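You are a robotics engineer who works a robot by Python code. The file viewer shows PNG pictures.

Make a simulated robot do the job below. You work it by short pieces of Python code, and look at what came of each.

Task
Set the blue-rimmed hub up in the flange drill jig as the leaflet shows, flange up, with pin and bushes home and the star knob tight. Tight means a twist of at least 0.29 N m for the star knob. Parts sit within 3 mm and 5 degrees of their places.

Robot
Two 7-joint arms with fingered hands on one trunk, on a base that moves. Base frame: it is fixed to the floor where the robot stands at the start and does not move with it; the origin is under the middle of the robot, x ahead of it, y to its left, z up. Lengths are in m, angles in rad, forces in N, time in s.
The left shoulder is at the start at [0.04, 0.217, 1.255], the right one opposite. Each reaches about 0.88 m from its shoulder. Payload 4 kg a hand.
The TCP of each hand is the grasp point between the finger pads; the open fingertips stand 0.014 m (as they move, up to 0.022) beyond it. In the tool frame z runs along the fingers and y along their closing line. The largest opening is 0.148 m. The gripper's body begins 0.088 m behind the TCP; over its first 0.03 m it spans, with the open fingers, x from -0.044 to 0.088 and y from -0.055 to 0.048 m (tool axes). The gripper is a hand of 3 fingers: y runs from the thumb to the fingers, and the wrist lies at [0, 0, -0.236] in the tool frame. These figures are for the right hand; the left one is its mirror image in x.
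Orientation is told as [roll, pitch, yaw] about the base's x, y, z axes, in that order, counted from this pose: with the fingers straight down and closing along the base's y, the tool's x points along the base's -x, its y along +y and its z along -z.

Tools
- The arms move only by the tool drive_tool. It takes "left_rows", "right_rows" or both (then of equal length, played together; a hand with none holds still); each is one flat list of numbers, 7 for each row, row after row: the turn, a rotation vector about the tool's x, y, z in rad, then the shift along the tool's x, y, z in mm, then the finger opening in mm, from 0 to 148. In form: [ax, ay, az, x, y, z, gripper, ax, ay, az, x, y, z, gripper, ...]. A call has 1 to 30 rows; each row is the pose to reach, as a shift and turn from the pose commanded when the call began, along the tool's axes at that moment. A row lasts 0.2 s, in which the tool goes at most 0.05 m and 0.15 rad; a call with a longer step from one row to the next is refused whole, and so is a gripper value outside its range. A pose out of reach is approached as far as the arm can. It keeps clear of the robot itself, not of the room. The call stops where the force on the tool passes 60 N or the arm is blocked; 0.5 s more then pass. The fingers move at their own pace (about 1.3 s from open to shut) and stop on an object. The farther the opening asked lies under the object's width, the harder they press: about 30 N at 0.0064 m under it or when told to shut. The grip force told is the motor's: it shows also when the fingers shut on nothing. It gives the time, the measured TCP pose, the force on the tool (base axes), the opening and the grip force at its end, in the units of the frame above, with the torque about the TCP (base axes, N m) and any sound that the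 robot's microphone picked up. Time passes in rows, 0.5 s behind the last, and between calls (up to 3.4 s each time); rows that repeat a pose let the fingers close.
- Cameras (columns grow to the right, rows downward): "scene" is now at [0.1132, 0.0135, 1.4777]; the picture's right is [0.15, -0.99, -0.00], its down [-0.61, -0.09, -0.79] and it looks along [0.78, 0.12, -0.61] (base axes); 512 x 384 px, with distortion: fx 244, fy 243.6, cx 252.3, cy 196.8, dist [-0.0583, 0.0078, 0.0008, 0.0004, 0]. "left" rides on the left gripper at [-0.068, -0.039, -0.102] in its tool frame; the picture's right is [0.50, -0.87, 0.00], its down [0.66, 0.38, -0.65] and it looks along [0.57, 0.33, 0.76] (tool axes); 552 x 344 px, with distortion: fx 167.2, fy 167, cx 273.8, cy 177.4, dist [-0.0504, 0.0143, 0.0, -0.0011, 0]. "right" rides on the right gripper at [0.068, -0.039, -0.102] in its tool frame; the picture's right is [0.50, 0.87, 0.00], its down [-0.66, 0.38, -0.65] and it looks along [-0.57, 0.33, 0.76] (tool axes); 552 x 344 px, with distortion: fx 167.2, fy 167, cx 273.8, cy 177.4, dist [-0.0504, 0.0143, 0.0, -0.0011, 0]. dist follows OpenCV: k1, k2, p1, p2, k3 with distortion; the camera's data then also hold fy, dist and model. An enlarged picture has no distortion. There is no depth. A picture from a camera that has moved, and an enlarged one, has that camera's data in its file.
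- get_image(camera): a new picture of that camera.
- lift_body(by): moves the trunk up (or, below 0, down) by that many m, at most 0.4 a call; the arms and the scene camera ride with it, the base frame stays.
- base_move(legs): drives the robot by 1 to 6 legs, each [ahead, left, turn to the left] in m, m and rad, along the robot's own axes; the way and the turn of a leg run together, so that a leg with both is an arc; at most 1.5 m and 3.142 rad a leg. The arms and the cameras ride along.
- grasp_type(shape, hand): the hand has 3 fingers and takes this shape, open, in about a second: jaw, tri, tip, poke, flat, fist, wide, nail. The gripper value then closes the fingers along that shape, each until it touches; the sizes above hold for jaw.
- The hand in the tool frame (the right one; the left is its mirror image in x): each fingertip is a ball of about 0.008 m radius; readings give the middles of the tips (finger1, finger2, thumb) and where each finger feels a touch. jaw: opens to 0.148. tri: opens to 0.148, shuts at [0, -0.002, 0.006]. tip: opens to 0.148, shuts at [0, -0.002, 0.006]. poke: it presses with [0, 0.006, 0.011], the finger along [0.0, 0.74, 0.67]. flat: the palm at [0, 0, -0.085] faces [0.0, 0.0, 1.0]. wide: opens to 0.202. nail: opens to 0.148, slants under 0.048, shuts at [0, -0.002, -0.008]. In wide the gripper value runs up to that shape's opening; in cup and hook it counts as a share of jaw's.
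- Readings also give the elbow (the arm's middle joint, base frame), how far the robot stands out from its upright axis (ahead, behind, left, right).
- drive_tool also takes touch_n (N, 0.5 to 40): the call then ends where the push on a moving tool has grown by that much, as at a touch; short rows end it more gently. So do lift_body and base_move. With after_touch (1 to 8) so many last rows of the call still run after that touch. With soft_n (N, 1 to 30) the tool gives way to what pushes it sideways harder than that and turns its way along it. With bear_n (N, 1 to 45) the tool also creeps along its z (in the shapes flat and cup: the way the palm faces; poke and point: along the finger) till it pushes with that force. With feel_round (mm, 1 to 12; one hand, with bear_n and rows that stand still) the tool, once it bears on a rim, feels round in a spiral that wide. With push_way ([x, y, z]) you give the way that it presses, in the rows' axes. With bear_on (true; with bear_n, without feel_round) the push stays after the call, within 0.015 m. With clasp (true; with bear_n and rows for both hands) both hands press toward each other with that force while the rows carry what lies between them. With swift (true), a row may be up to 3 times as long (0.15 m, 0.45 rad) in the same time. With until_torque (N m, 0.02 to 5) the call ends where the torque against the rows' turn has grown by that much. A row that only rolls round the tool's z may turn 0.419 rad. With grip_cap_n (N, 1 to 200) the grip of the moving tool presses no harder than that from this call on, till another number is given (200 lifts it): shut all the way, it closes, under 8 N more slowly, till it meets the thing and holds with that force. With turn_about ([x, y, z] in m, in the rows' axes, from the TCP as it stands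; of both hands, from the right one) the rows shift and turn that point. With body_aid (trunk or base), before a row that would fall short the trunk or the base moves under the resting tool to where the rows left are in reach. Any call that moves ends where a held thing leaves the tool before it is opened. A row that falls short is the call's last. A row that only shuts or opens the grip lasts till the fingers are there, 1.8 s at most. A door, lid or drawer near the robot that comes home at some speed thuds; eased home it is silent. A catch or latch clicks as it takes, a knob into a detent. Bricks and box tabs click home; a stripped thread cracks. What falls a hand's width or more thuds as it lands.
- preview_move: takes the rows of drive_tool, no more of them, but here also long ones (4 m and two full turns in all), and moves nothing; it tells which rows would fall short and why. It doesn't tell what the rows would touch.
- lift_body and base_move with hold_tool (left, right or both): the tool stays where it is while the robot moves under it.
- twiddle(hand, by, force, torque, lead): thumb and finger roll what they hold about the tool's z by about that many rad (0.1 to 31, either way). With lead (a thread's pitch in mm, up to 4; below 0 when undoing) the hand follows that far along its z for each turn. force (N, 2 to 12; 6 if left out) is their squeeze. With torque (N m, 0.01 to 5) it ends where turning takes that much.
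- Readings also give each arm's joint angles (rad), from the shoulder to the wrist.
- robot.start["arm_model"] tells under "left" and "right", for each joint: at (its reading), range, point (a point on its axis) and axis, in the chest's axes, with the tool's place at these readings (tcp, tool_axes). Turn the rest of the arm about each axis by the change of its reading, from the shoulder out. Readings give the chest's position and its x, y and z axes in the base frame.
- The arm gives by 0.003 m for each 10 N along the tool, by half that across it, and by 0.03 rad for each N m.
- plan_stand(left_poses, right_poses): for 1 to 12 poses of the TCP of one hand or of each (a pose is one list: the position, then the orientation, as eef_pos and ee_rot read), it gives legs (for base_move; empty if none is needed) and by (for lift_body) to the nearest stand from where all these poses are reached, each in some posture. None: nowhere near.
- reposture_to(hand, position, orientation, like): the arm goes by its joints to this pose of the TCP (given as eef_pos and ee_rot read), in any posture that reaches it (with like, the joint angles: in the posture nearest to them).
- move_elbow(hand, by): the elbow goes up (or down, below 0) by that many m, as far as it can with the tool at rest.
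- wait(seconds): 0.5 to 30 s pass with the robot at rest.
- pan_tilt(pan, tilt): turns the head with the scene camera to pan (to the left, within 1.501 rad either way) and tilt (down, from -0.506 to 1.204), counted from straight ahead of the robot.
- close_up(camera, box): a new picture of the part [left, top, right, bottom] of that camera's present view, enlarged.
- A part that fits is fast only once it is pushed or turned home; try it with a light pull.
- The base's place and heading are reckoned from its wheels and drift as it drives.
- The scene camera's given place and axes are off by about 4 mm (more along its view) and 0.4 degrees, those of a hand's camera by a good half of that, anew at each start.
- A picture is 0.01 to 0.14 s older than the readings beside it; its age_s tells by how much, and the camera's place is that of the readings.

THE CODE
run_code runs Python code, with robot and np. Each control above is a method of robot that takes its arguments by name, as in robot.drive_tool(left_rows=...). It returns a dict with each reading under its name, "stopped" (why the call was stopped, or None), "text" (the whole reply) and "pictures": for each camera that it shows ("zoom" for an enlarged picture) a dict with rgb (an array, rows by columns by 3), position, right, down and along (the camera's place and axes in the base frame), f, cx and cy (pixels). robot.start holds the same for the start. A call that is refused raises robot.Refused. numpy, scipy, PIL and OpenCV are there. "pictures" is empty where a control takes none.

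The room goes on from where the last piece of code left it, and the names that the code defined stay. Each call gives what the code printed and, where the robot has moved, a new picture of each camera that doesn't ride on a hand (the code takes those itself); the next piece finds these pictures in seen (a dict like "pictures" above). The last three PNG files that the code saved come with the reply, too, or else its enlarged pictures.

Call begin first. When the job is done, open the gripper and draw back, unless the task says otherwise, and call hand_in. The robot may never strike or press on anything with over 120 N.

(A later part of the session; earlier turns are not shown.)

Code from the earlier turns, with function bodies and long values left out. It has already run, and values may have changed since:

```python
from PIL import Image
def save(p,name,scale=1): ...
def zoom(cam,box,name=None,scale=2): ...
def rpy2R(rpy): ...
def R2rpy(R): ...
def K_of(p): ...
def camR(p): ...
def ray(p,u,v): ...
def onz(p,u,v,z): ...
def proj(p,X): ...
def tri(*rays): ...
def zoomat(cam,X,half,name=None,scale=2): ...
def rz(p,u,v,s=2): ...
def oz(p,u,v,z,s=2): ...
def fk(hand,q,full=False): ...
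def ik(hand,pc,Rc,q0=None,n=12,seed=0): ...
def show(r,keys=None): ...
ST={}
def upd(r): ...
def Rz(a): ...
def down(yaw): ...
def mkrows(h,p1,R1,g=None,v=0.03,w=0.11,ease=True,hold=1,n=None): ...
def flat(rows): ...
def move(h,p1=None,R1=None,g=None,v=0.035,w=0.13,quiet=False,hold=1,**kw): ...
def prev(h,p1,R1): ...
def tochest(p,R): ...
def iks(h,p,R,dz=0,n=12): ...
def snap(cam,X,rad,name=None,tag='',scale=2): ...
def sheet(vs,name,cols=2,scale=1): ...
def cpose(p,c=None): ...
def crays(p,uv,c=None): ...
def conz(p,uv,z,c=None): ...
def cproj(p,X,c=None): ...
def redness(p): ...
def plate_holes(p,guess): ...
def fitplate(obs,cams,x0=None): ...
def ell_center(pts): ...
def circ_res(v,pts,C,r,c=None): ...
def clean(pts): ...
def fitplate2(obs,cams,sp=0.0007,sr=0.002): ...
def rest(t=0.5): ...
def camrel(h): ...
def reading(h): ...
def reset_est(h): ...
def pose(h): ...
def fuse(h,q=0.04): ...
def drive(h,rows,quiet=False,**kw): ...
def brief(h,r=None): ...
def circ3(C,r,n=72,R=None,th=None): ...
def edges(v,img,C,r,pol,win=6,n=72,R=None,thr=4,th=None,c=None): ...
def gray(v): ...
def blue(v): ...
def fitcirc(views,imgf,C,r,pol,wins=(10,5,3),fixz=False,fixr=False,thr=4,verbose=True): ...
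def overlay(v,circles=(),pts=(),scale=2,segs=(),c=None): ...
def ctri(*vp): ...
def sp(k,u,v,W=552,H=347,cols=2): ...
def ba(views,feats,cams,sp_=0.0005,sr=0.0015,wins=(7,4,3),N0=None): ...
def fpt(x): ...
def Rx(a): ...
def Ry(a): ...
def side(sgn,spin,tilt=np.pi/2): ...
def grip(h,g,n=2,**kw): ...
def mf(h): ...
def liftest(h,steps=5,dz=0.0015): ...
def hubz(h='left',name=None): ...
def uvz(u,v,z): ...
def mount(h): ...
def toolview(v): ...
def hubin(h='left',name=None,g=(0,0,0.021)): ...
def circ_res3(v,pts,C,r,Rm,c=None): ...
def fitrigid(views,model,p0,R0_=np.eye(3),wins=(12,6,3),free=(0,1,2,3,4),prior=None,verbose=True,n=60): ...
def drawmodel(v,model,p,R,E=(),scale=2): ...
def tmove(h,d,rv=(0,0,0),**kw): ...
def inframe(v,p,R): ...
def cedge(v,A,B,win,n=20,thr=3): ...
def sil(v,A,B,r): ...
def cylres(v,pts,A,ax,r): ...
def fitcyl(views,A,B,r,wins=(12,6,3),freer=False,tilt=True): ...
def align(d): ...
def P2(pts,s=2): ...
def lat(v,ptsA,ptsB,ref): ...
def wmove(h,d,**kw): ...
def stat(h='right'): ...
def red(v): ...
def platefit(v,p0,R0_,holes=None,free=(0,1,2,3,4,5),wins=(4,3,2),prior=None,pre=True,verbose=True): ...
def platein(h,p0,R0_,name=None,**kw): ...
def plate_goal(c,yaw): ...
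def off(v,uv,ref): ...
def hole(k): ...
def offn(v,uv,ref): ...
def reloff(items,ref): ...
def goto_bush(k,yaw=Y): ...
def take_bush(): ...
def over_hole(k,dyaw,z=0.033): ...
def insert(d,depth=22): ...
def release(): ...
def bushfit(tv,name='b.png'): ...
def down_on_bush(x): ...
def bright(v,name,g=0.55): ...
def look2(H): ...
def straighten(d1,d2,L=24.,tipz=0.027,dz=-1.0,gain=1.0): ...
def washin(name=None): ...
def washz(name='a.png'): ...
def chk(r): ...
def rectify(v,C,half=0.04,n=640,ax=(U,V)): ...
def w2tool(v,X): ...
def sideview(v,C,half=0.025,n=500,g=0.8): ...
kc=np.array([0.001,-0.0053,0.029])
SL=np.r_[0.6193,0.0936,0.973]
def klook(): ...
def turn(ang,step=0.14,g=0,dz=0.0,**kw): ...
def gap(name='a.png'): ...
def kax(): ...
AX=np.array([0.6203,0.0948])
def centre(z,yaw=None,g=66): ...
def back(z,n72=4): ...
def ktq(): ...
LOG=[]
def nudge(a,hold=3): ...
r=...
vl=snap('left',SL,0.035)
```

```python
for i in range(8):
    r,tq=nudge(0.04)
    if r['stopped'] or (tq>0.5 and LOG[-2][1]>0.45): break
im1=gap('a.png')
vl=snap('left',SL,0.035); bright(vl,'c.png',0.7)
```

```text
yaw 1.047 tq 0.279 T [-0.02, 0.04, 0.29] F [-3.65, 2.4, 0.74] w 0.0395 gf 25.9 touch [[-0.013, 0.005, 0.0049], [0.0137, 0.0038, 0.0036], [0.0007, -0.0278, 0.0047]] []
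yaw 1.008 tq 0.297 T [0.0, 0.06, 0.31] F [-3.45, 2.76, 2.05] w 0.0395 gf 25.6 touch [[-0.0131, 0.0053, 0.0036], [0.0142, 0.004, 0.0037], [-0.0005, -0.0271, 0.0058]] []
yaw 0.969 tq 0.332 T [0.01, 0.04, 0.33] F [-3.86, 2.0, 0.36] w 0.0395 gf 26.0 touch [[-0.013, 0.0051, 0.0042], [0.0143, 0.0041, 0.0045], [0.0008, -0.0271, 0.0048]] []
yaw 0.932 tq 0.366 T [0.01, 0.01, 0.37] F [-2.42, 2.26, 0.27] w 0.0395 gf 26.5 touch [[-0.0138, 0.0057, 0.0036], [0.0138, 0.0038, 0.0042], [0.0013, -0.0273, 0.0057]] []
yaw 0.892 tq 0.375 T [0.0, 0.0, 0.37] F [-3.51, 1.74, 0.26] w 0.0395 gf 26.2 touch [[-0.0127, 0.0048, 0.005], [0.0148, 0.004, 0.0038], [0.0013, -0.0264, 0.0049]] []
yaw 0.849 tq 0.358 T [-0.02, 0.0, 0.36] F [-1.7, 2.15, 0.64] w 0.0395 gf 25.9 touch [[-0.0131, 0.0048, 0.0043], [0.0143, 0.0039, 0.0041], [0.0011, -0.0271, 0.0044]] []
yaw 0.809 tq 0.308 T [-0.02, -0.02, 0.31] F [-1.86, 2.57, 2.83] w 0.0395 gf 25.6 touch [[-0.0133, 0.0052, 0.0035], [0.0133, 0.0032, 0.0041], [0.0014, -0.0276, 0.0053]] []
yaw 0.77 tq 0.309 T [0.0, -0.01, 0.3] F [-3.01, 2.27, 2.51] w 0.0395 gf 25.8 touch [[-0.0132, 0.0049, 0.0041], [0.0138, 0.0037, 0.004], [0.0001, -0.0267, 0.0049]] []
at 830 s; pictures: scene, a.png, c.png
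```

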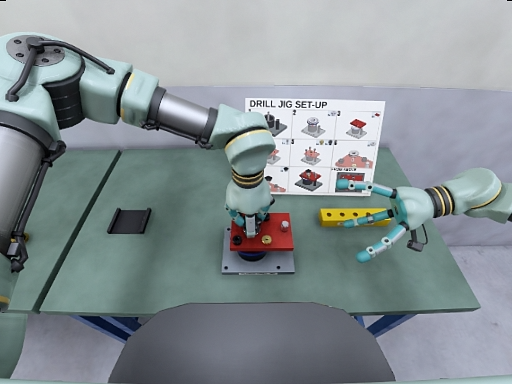

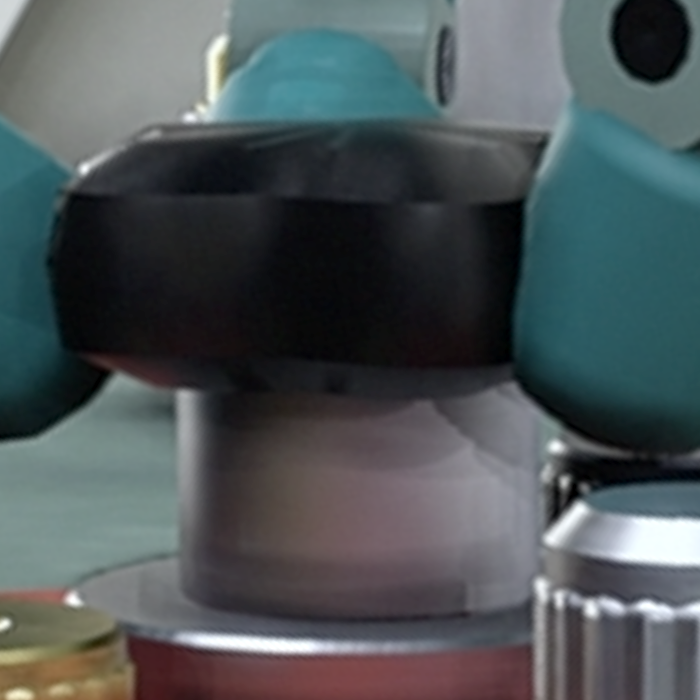

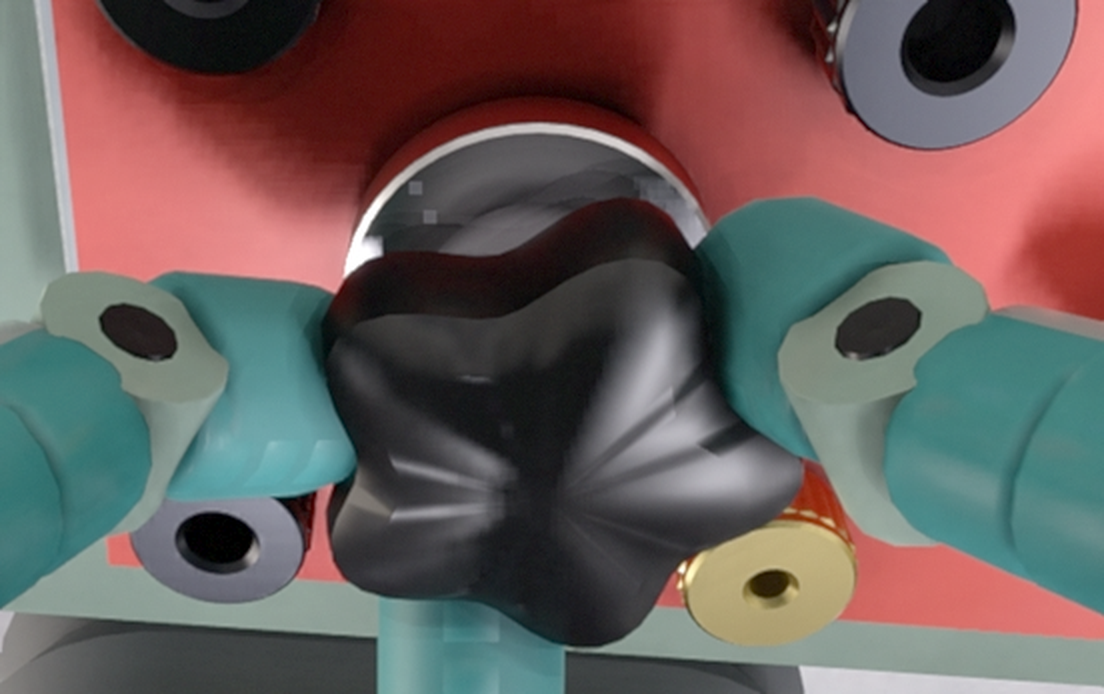

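```python
print(r['text'])
def avg(n=8):
    q=[]
    for i in range(n):
        rest(0.5); q.append(ktq())
    print('   avg tq %.3f +- %.3f'%(np.mean(q),np.std(q)/np.sqrt(n)),q,'yaw',ST['left_ee_rot'][2]); return np.mean(q)
avg()
```

```text
time_s: 829.5
left_eef_pos: [0.6145, 0.1021, 0.988]
left_ee_rot: [0.004, -0.002, 0.77]
left_ft_force: [-4.0, 2.4, 2.1]
left_mean force: [-3.01, 2.27, 2.51]
left_torque: [0.0, -0.01, 0.3]
left_width: 0.0395
left_gripper_force: 25.8
left_shape: jaw
left_fingertips: [[-0.0139, 0.0098, 0.0036], [0.016, 0.0075, 0.004], [0.0001, -0.0318, 0.0049]]
left_touch: [[-0.0132, 0.0049, 0.0041], [0.0138, 0.0037, 0.004], [0.0001, -0.0267, 0.0049]]
left_joint angles: [1.836, 0.187, -2.021, 1.84, -1.782, 1.328, 0.227]
left_elbow: [0.5374, 0.3453, 1.3409]
right_eef_pos: [0.6116, -0.1185, 1.0459]
right_ee_rot: [1.156, -0.463, 0.354]
right_ft_force: [-1.0, -0.9, 0.1]
right_mean force: [-0.19, 0.26, -0.13]
right_torque: [0.0, 0.02, 0.01]
right_width: 0.1471
right_gripper_force: 0.0
right_shape: jaw
right_fingertips: [[0.0707, 0.0415, 0.0058], [-0.0709, 0.0399, 0.0059], [0.0006, -0.0819, 0.0057]]
right_joint angles: [1.227, 1.302, -1.562, 1.897, -0.74, 1.054, 0.721]
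right_elbow: [0.4307, -0.4981, 1.2138]
left joints allow a turn about the tool's z of: [3.142, -3.316]
trunk travel left (down, up): [-0.428, 0.078]
robot x, y, heading: [0.1871, 0.033, 0.155]
stands out: [0.541, 0.276, 0.321, 0.629]
chest position: [0.1921, 0.0271, 1.258]
chest axes: [[0.9879, 0.1553, -0.0032], [-0.1553, 0.9879, 0.0013], [0.0034, -0.0008, 1.0]]
head pan, tilt: [-0.002, 0.848]
   avg tq 0.162 +- 0.011 [0.225, 0.185, 0.163, 0.164, 0.152, 0.154, 0.112, 0.143] yaw 0.763
at 834 s; pictures: scene
```

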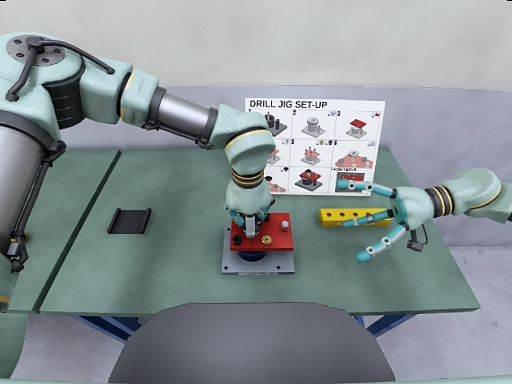

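```python
b=avg(4)
r=turn(0.7,step=0.025,until_torque=round(float(0.45-b),2))
print('tq',ktq(),ST['left_ee_rot'])
im1=gap('a.png')
vl=snap('left',SL,0.035); bright(vl,'c.png',0.7)
```

```text
avg tq 0.145 +- 0.008 [0.159, 0.163, 0.124, 0.133] yaw 0.763
left t 838.6 pos [0.6159 0.1015 0.9871] est [0.6159 0.1015 0.9871] rot [ 0.009 -0.004  0.614] F [-2.8, 0.7, 0.4] T [-0.05, -0.02, 0.18] w 0.0398 gf 25.6 | stop: stopped in row 8 (left hand): the torque grew by the amount asked; the commanded pose is now the measured one
   > left_touch: [[-0.0121, 0.0044, 0.0036], [0.0143, 0.0037, 0.0037], [-0.0009, -0.0278, 0.0058]]
   > stopped in row 8 (left hand): the torque grew by the amount asked; the commanded pose is now the measured one
tq 0.195 [0.009, -0.004, 0.614]
at 839 s; pictures: scene, a.png, c.png
```

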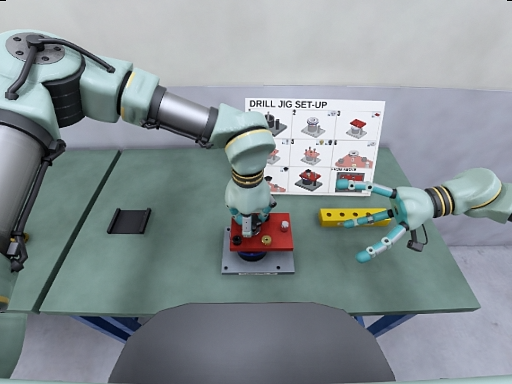

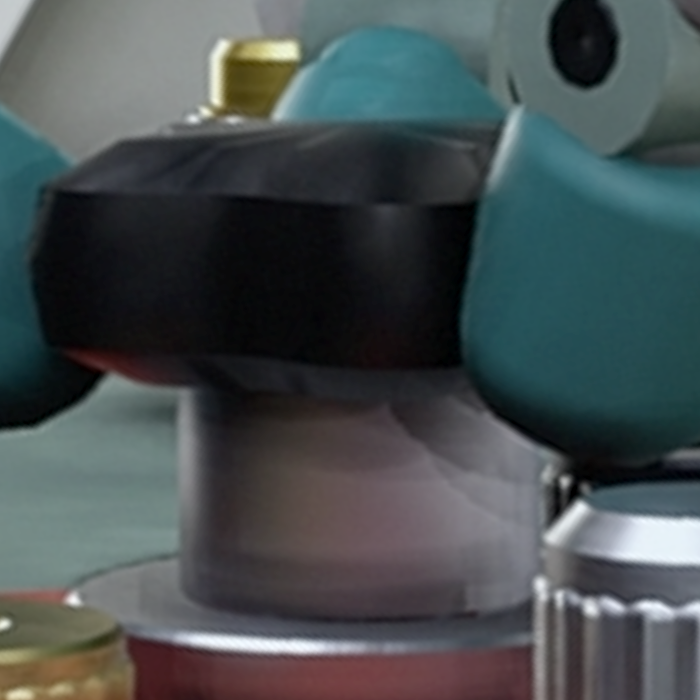

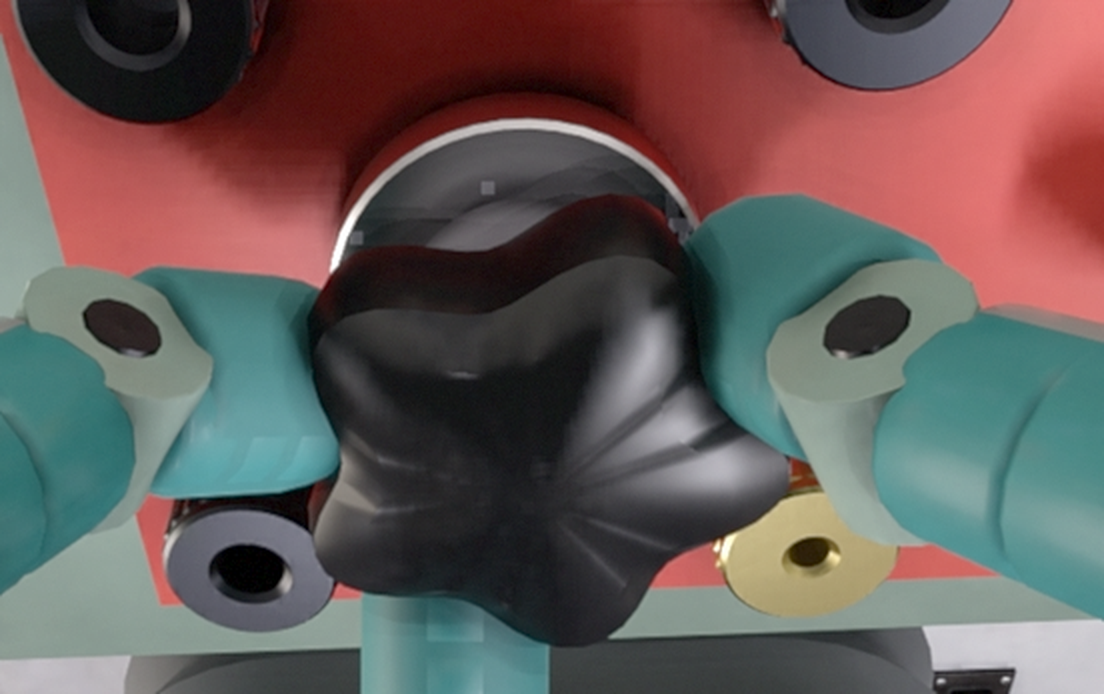

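```python
r=drive('left',[[0,0,-0.012,0,0,0,0]]*3,quiet=True,turn_about=[float(kc[0]),float(kc[1]),0.0])
b=avg(5)
y0=ST['left_ee_rot'][2]
r=turn(0.168,step=0.006,until_torque=round(float(0.43-b),2))
print('tq',ktq(),'turned',y0-ST['left_ee_rot'][2])
im1=gap('a.png')
```

```text
avg tq 0.136 +- 0.008 [0.134, 0.127, 0.167, 0.138, 0.115] yaw 0.624
left t 851.8 pos [0.6159 0.1017 0.9893] est [0.6159 0.1017 0.9893] rot [ 0.008 -0.002  0.461] F [1.0, 3.6, 1.0] T [-0.06, -0.01, 0.22] w 0.04 gf 26.3 | stop: None
   > left_mean force: [-0.42, 1.9, 0.95]
   > left_touch: [[-0.0132, 0.0051, 0.0036], [0.0127, 0.0046, 0.004], [-0.0001, -0.0272, 0.0046]]
   > right_mean force: [0.11, 0.28, 0.2]
tq 0.215 turned 0.16299999999999998
at 852 s; pictures: scene, a.png
```

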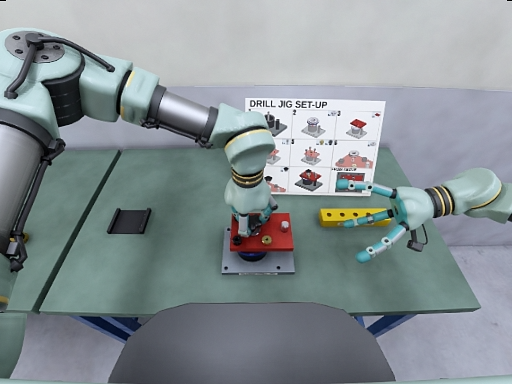

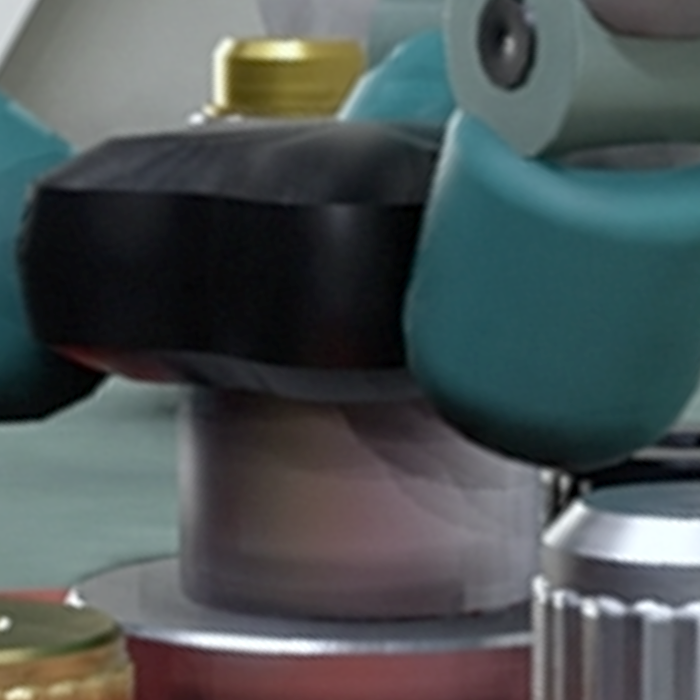

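```python
STD=('time_s','left_','right_','trunk travel','robot x','stands out','chest','head pan','left joints allow','right joints allow')
def odd(r): return [l for l in r['text'].split('\n') if l.strip() and not l.startswith(STD)]
def slow(a=0.08,step=0.008,lim=0.5):
    n=int(round(a/step)); rows=[[0,0,a*i/n,0,0,0,0] for i in range(1,n+1)]
    r=drive('left',rows,quiet=True,turn_about=[float(kc[0]),float(kc[1]),0.0],until_torque=lim)
    tq=ktq(); print('yaw',ST['left_ee_rot'][2],'tq',tq,'Tz',ST['left_torque'][2],'F',ST['left_ft_force'],'w',ST['left_width'],odd(r), 'mean' if 'left_mean force' in r else '')
    return r,tq
for i in range(5):
    r,tq=slow()
    if r['stopped'] or tq>0.5: break
avg(8)
im1=gap('a.png')
vl=snap('left',SL,0.035); bright(vl,'c.png',0.7)
```

```text
yaw 0.382 tq 0.316 Tz 0.32 F [0.1, 3.7, 0.2] w 0.0398 [] 
yaw 0.305 tq 0.348 Tz 0.35 F [0.7, 3.5, 0.3] w 0.0397 [] 
yaw 0.224 tq 0.407 Tz 0.41 F [3.0, 1.2, 0.9] w 0.0397 [] 
yaw 0.15 tq 0.43 Tz 0.43 F [1.5, 3.4, 1.6] w 0.0397 [] 
yaw 0.068 tq 0.482 Tz 0.48 F [2.9, 3.6, 0.4] w 0.0397 [] 
   avg tq 0.381 +- 0.006 [0.375, 0.368, 0.36, 0.399, 0.36, 0.388, 0.41, 0.388] yaw 0.063
at 867 s; pictures: scene, a.png, c.png
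```

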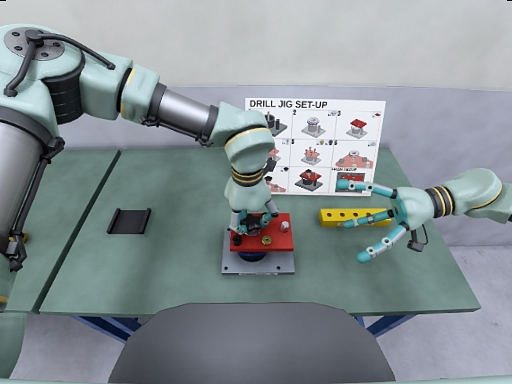

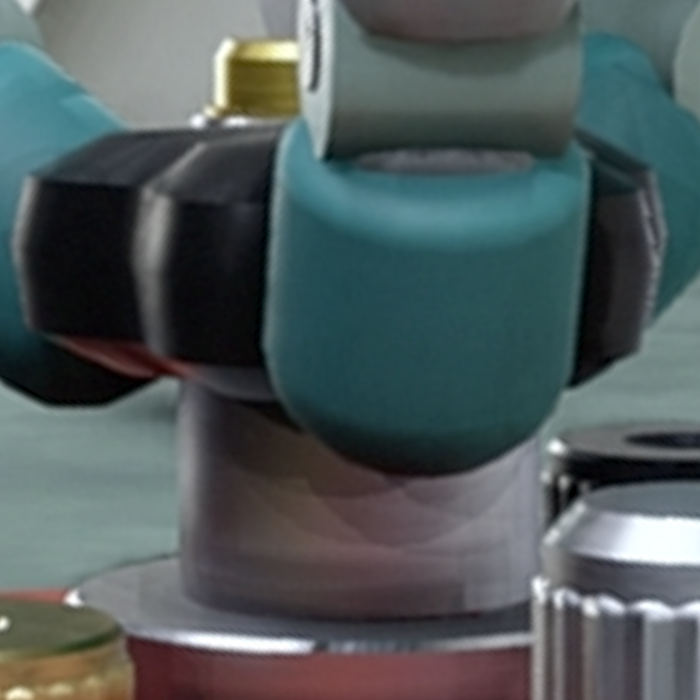

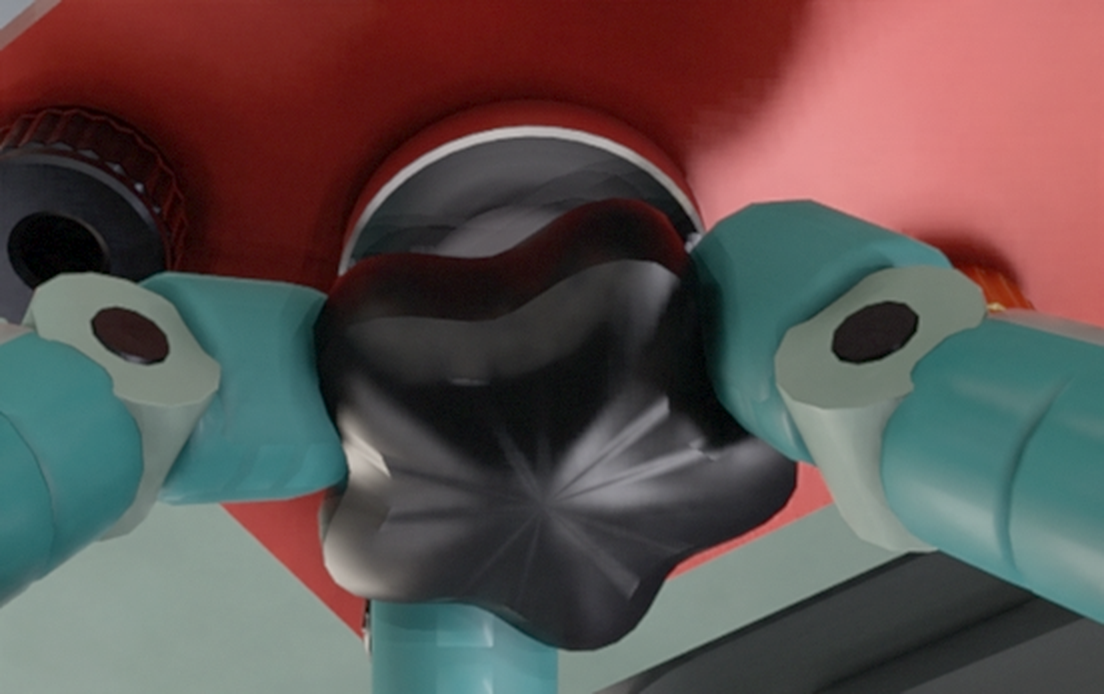

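```python
r,tq=slow(0.12,0.008,0.3)
avg(8)
im0=gap(None)
r=grip('left',66,3); print(odd(r))
im1=gap(None)
vl0=snap('left',SL,0.035); bright(vl0,'b.png',0.7)
r=rest(8); print(odd(r))
im2=gap(None)
vl=snap('left',SL,0.035); bright(vl,'c.png',0.7)
Image.fromarray(np.hstack([im0,im1,im2])).save('a.png')
```

```text
left t 871.0 pos [0.6201 0.1034 0.9871] est [0.6201 0.1034 0.9871] rot [0.006 0.003 0.023] F [2.1, 1.0, -1.0] T [-0.09, -0.04, 0.47] w 0.0401 gf 26.0 | stop: stopped in row 10 (left hand): the torque grew by the amount asked; the commanded pose is now the measured one
   > left_touch: [[-0.0123, 0.005, 0.0028], [0.0143, 0.0033, 0.0038], [0.001, -0.0281, 0.0053]]
   > stopped in row 10 (left hand): the torque grew by the amount asked; the commanded pose is now the measured one
yaw 0.023 tq 0.434 Tz 0.47 F [2.1, 1.0, -1.0] w 0.0401 ['stopped in row 10 (left hand): the torque grew by the amount asked; the commanded pose is now the measured one'] 
   avg tq 0.437 +- 0.007 [0.423, 0.444, 0.412, 0.423, 0.463, 0.414, 0.47, 0.446] yaw 0.021
left t 877.1 pos [0.6197 0.1031 0.9869] est [0.6199 0.1032 0.987 ] rot [0.008 0.001 0.007] F [-0.7, -0.9, -0.4] T [-0.01, 0.01, 0.0] w 0.0663 gf 0.1 | stop: None
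   > left_mean force: [0.71, 0.51, 0.19]
   > right_mean force: [-0.07, 0.03, 0.14]
   tips [[-0.0363, 0.0199, 0.0061], [0.0361, 0.0201, 0.0061], [-0.0003, -0.0409, 0.0063]]
[]
[]
at 885 s; pictures: scene, b.png, c.png
```

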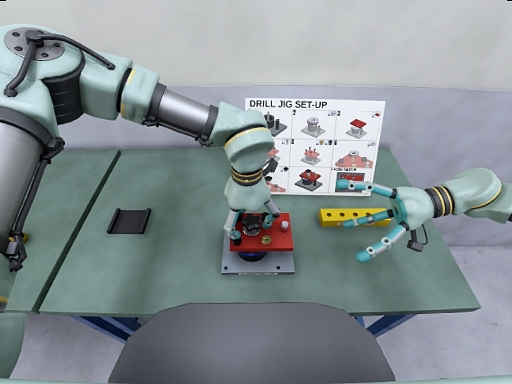

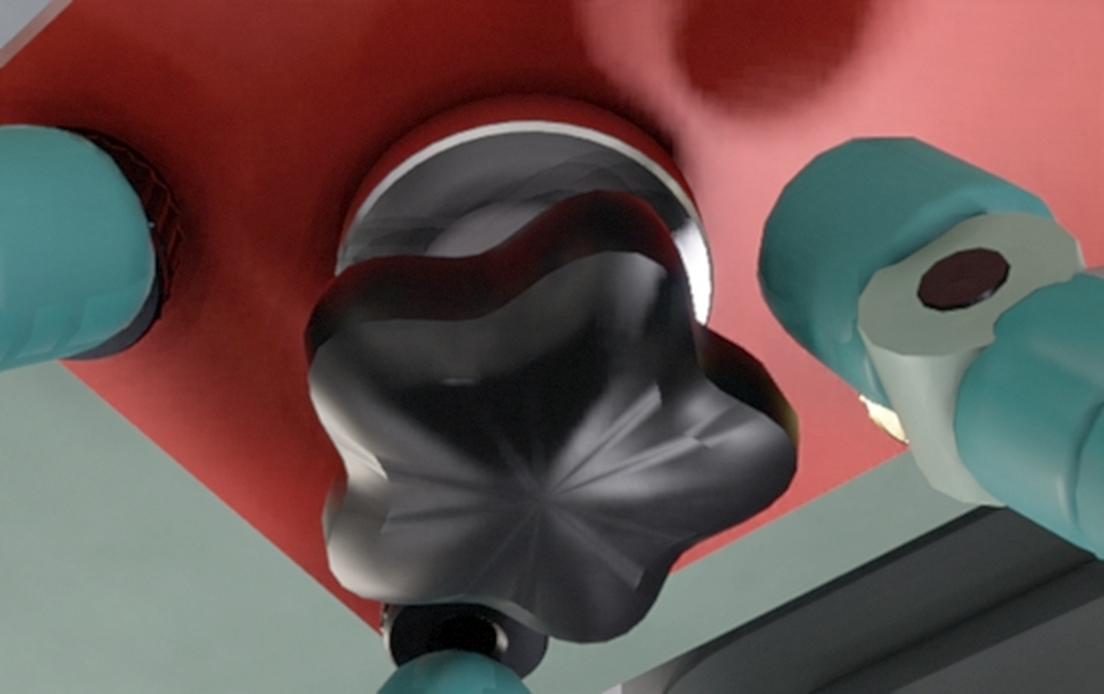

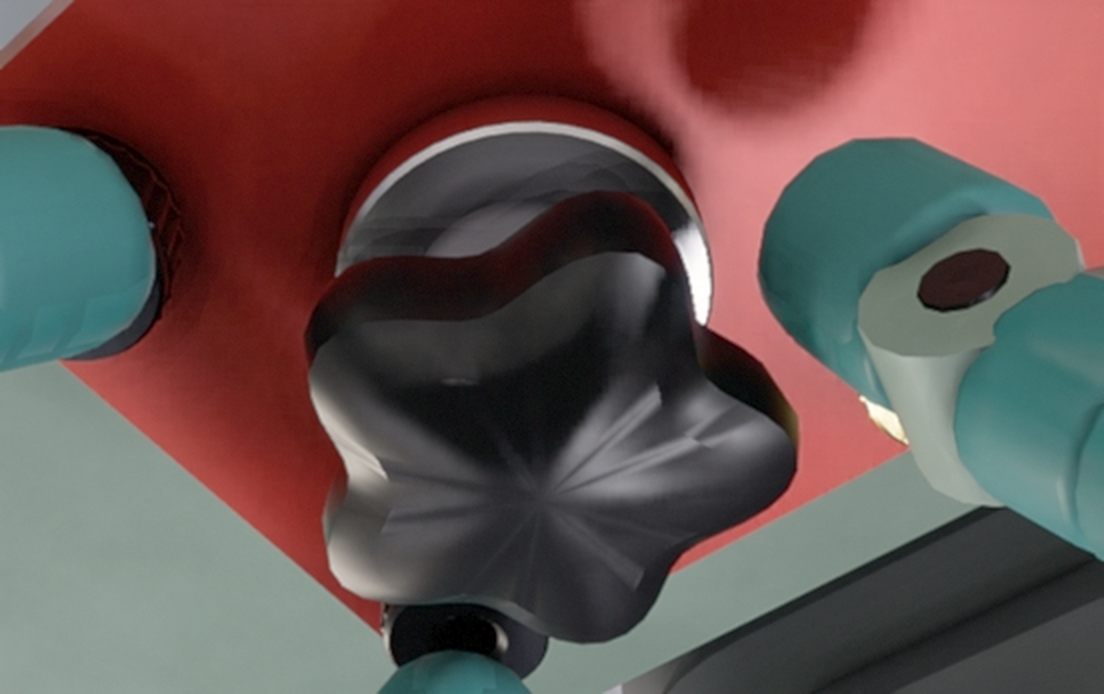

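```python
reset_est('left')
r=tmove('left',[0,0,-90],g=66)
r=grip('left',110,2)
v=snap('right',SL+[0,0,-0.02],0.085); 
Image.fromarray(np.rot90(v['rgb'],2)).save('a.png')
vs_=snap('scene',SL+[0,0,-0.04],0.12,'b.png')
vl=snap('left',SL+[0,0,-0.015],0.10); bright(vl,'c.png',0.8)
```

```text
left t 886.4 pos [0.6234 0.1033 1.0771] est [0.6216 0.1028 1.077 ] rot [0.005 0.    0.005] F [0.4, 0.6, -0.7] T [-0.01, -0.04, 0.0] w 0.0663 gf 0.0 | stop: None
left t 887.5 pos [0.623  0.1032 1.0768] est [0.6221 0.103  1.0769] rot [0.008 0.    0.006] F [-0.7, -0.3, 0.0] T [-0.01, -0.04, -0.01] w 0.1071 gf 0.1 | stop: None
   > left_mean force: [-0.03, -0.12, -0.07]
   > right_mean force: [-0.04, 0.04, -0.02]
   tips [[-0.055, 0.0306, 0.006], [0.0543, 0.0309, 0.0056], [-0.0001, -0.0635, 0.0058]]
at 888 s; pictures: scene, a.png, b.png, c.png
```

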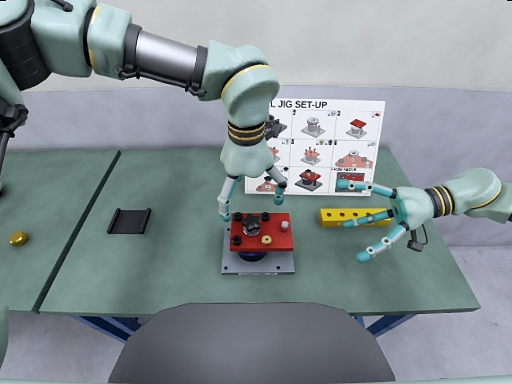

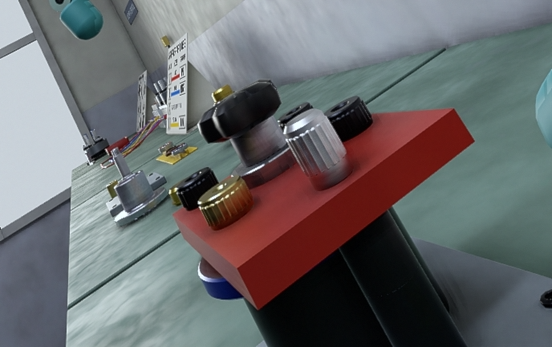

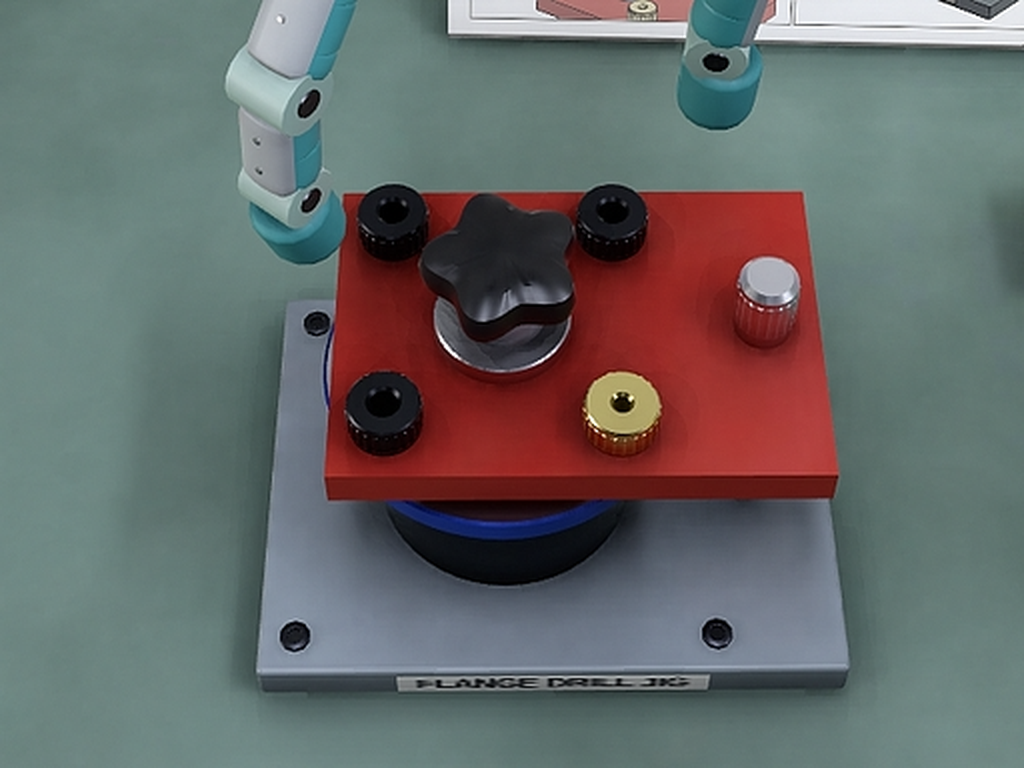

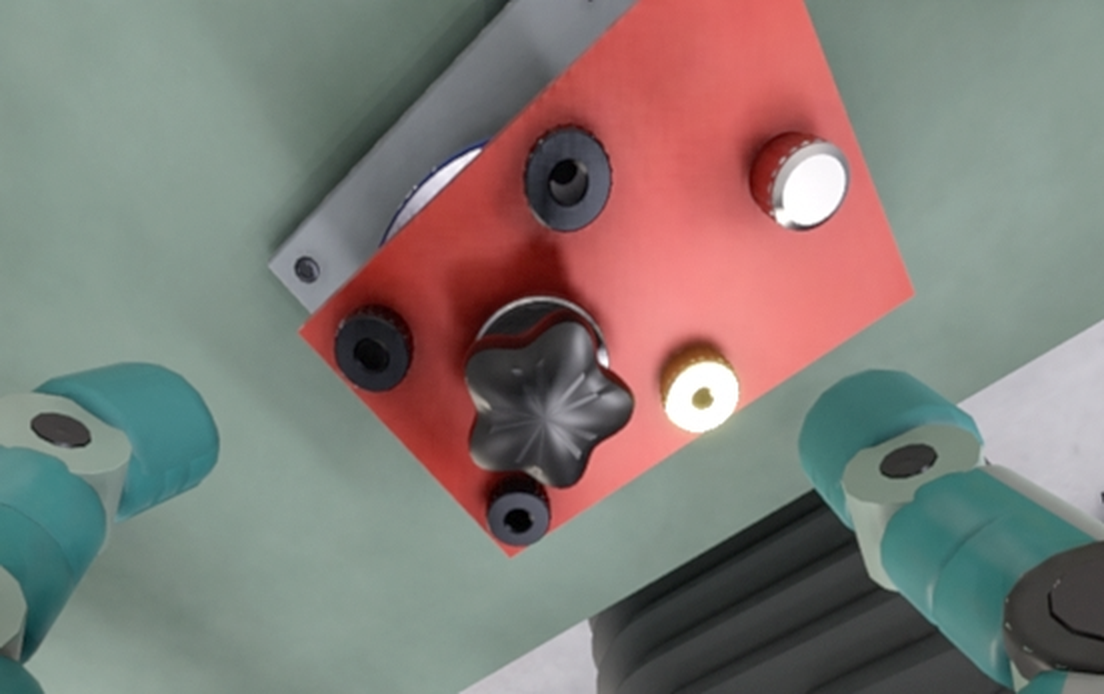

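```python
reset_est('left'); reset_est('right')
r=wmove('left',[-60,230,40],g=148)
r=wmove('right',[-50,-110,70],g=148)
vs_=snap('scene',SL+[0,0,-0.04],0.13,'b.png')
z=robot.close_up(camera='scene',box=[240,92,392,204])
pic=z['pictures']['zoom']; Image.fromarray(pic['rgb']).save('a.png')
st=robot.start['pictures']['scene']['rgb']; print(st.shape)
Image.fromarray(st).save('c.png')
```

```text
left t 890.1 pos [0.5258 0.3221 1.1168] est [0.527  0.3216 1.1168] rot [0.004 0.002 0.006] F [0.2, 0.6, 0.1] T [0.01, 0.0, 0.02] w 0.1479 gf 0.0 | stop: None
right t 892.4 pos [ 0.5788 -0.2344  1.1171] est [ 0.5792 -0.2346  1.1164] rot [ 1.152 -0.462  0.354] F [0.5, 0.2, 0.6] T [-0.01, -0.01, 0.02] w 0.1471 gf 0.1 | stop: None
(384, 512, 3)
at 892 s; pictures: scene, b.png, a.png, c.png
```

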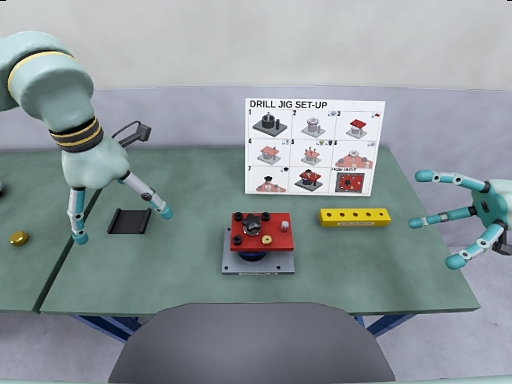

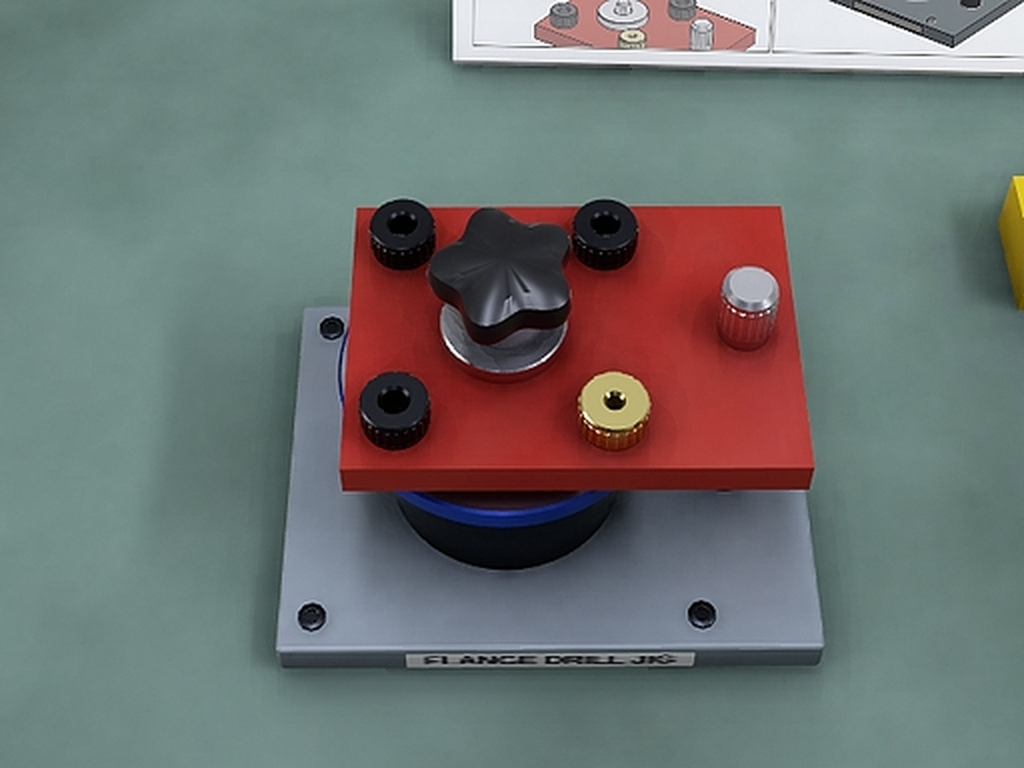

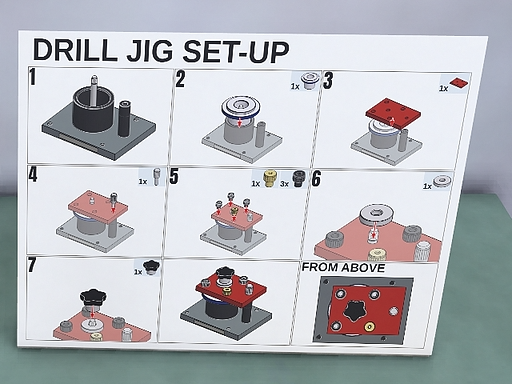

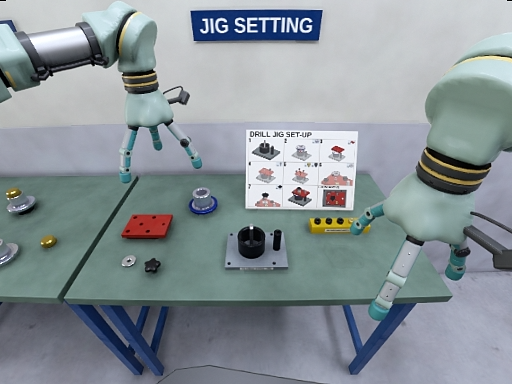

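Request:
hand_in()

```text
Handed in.
```

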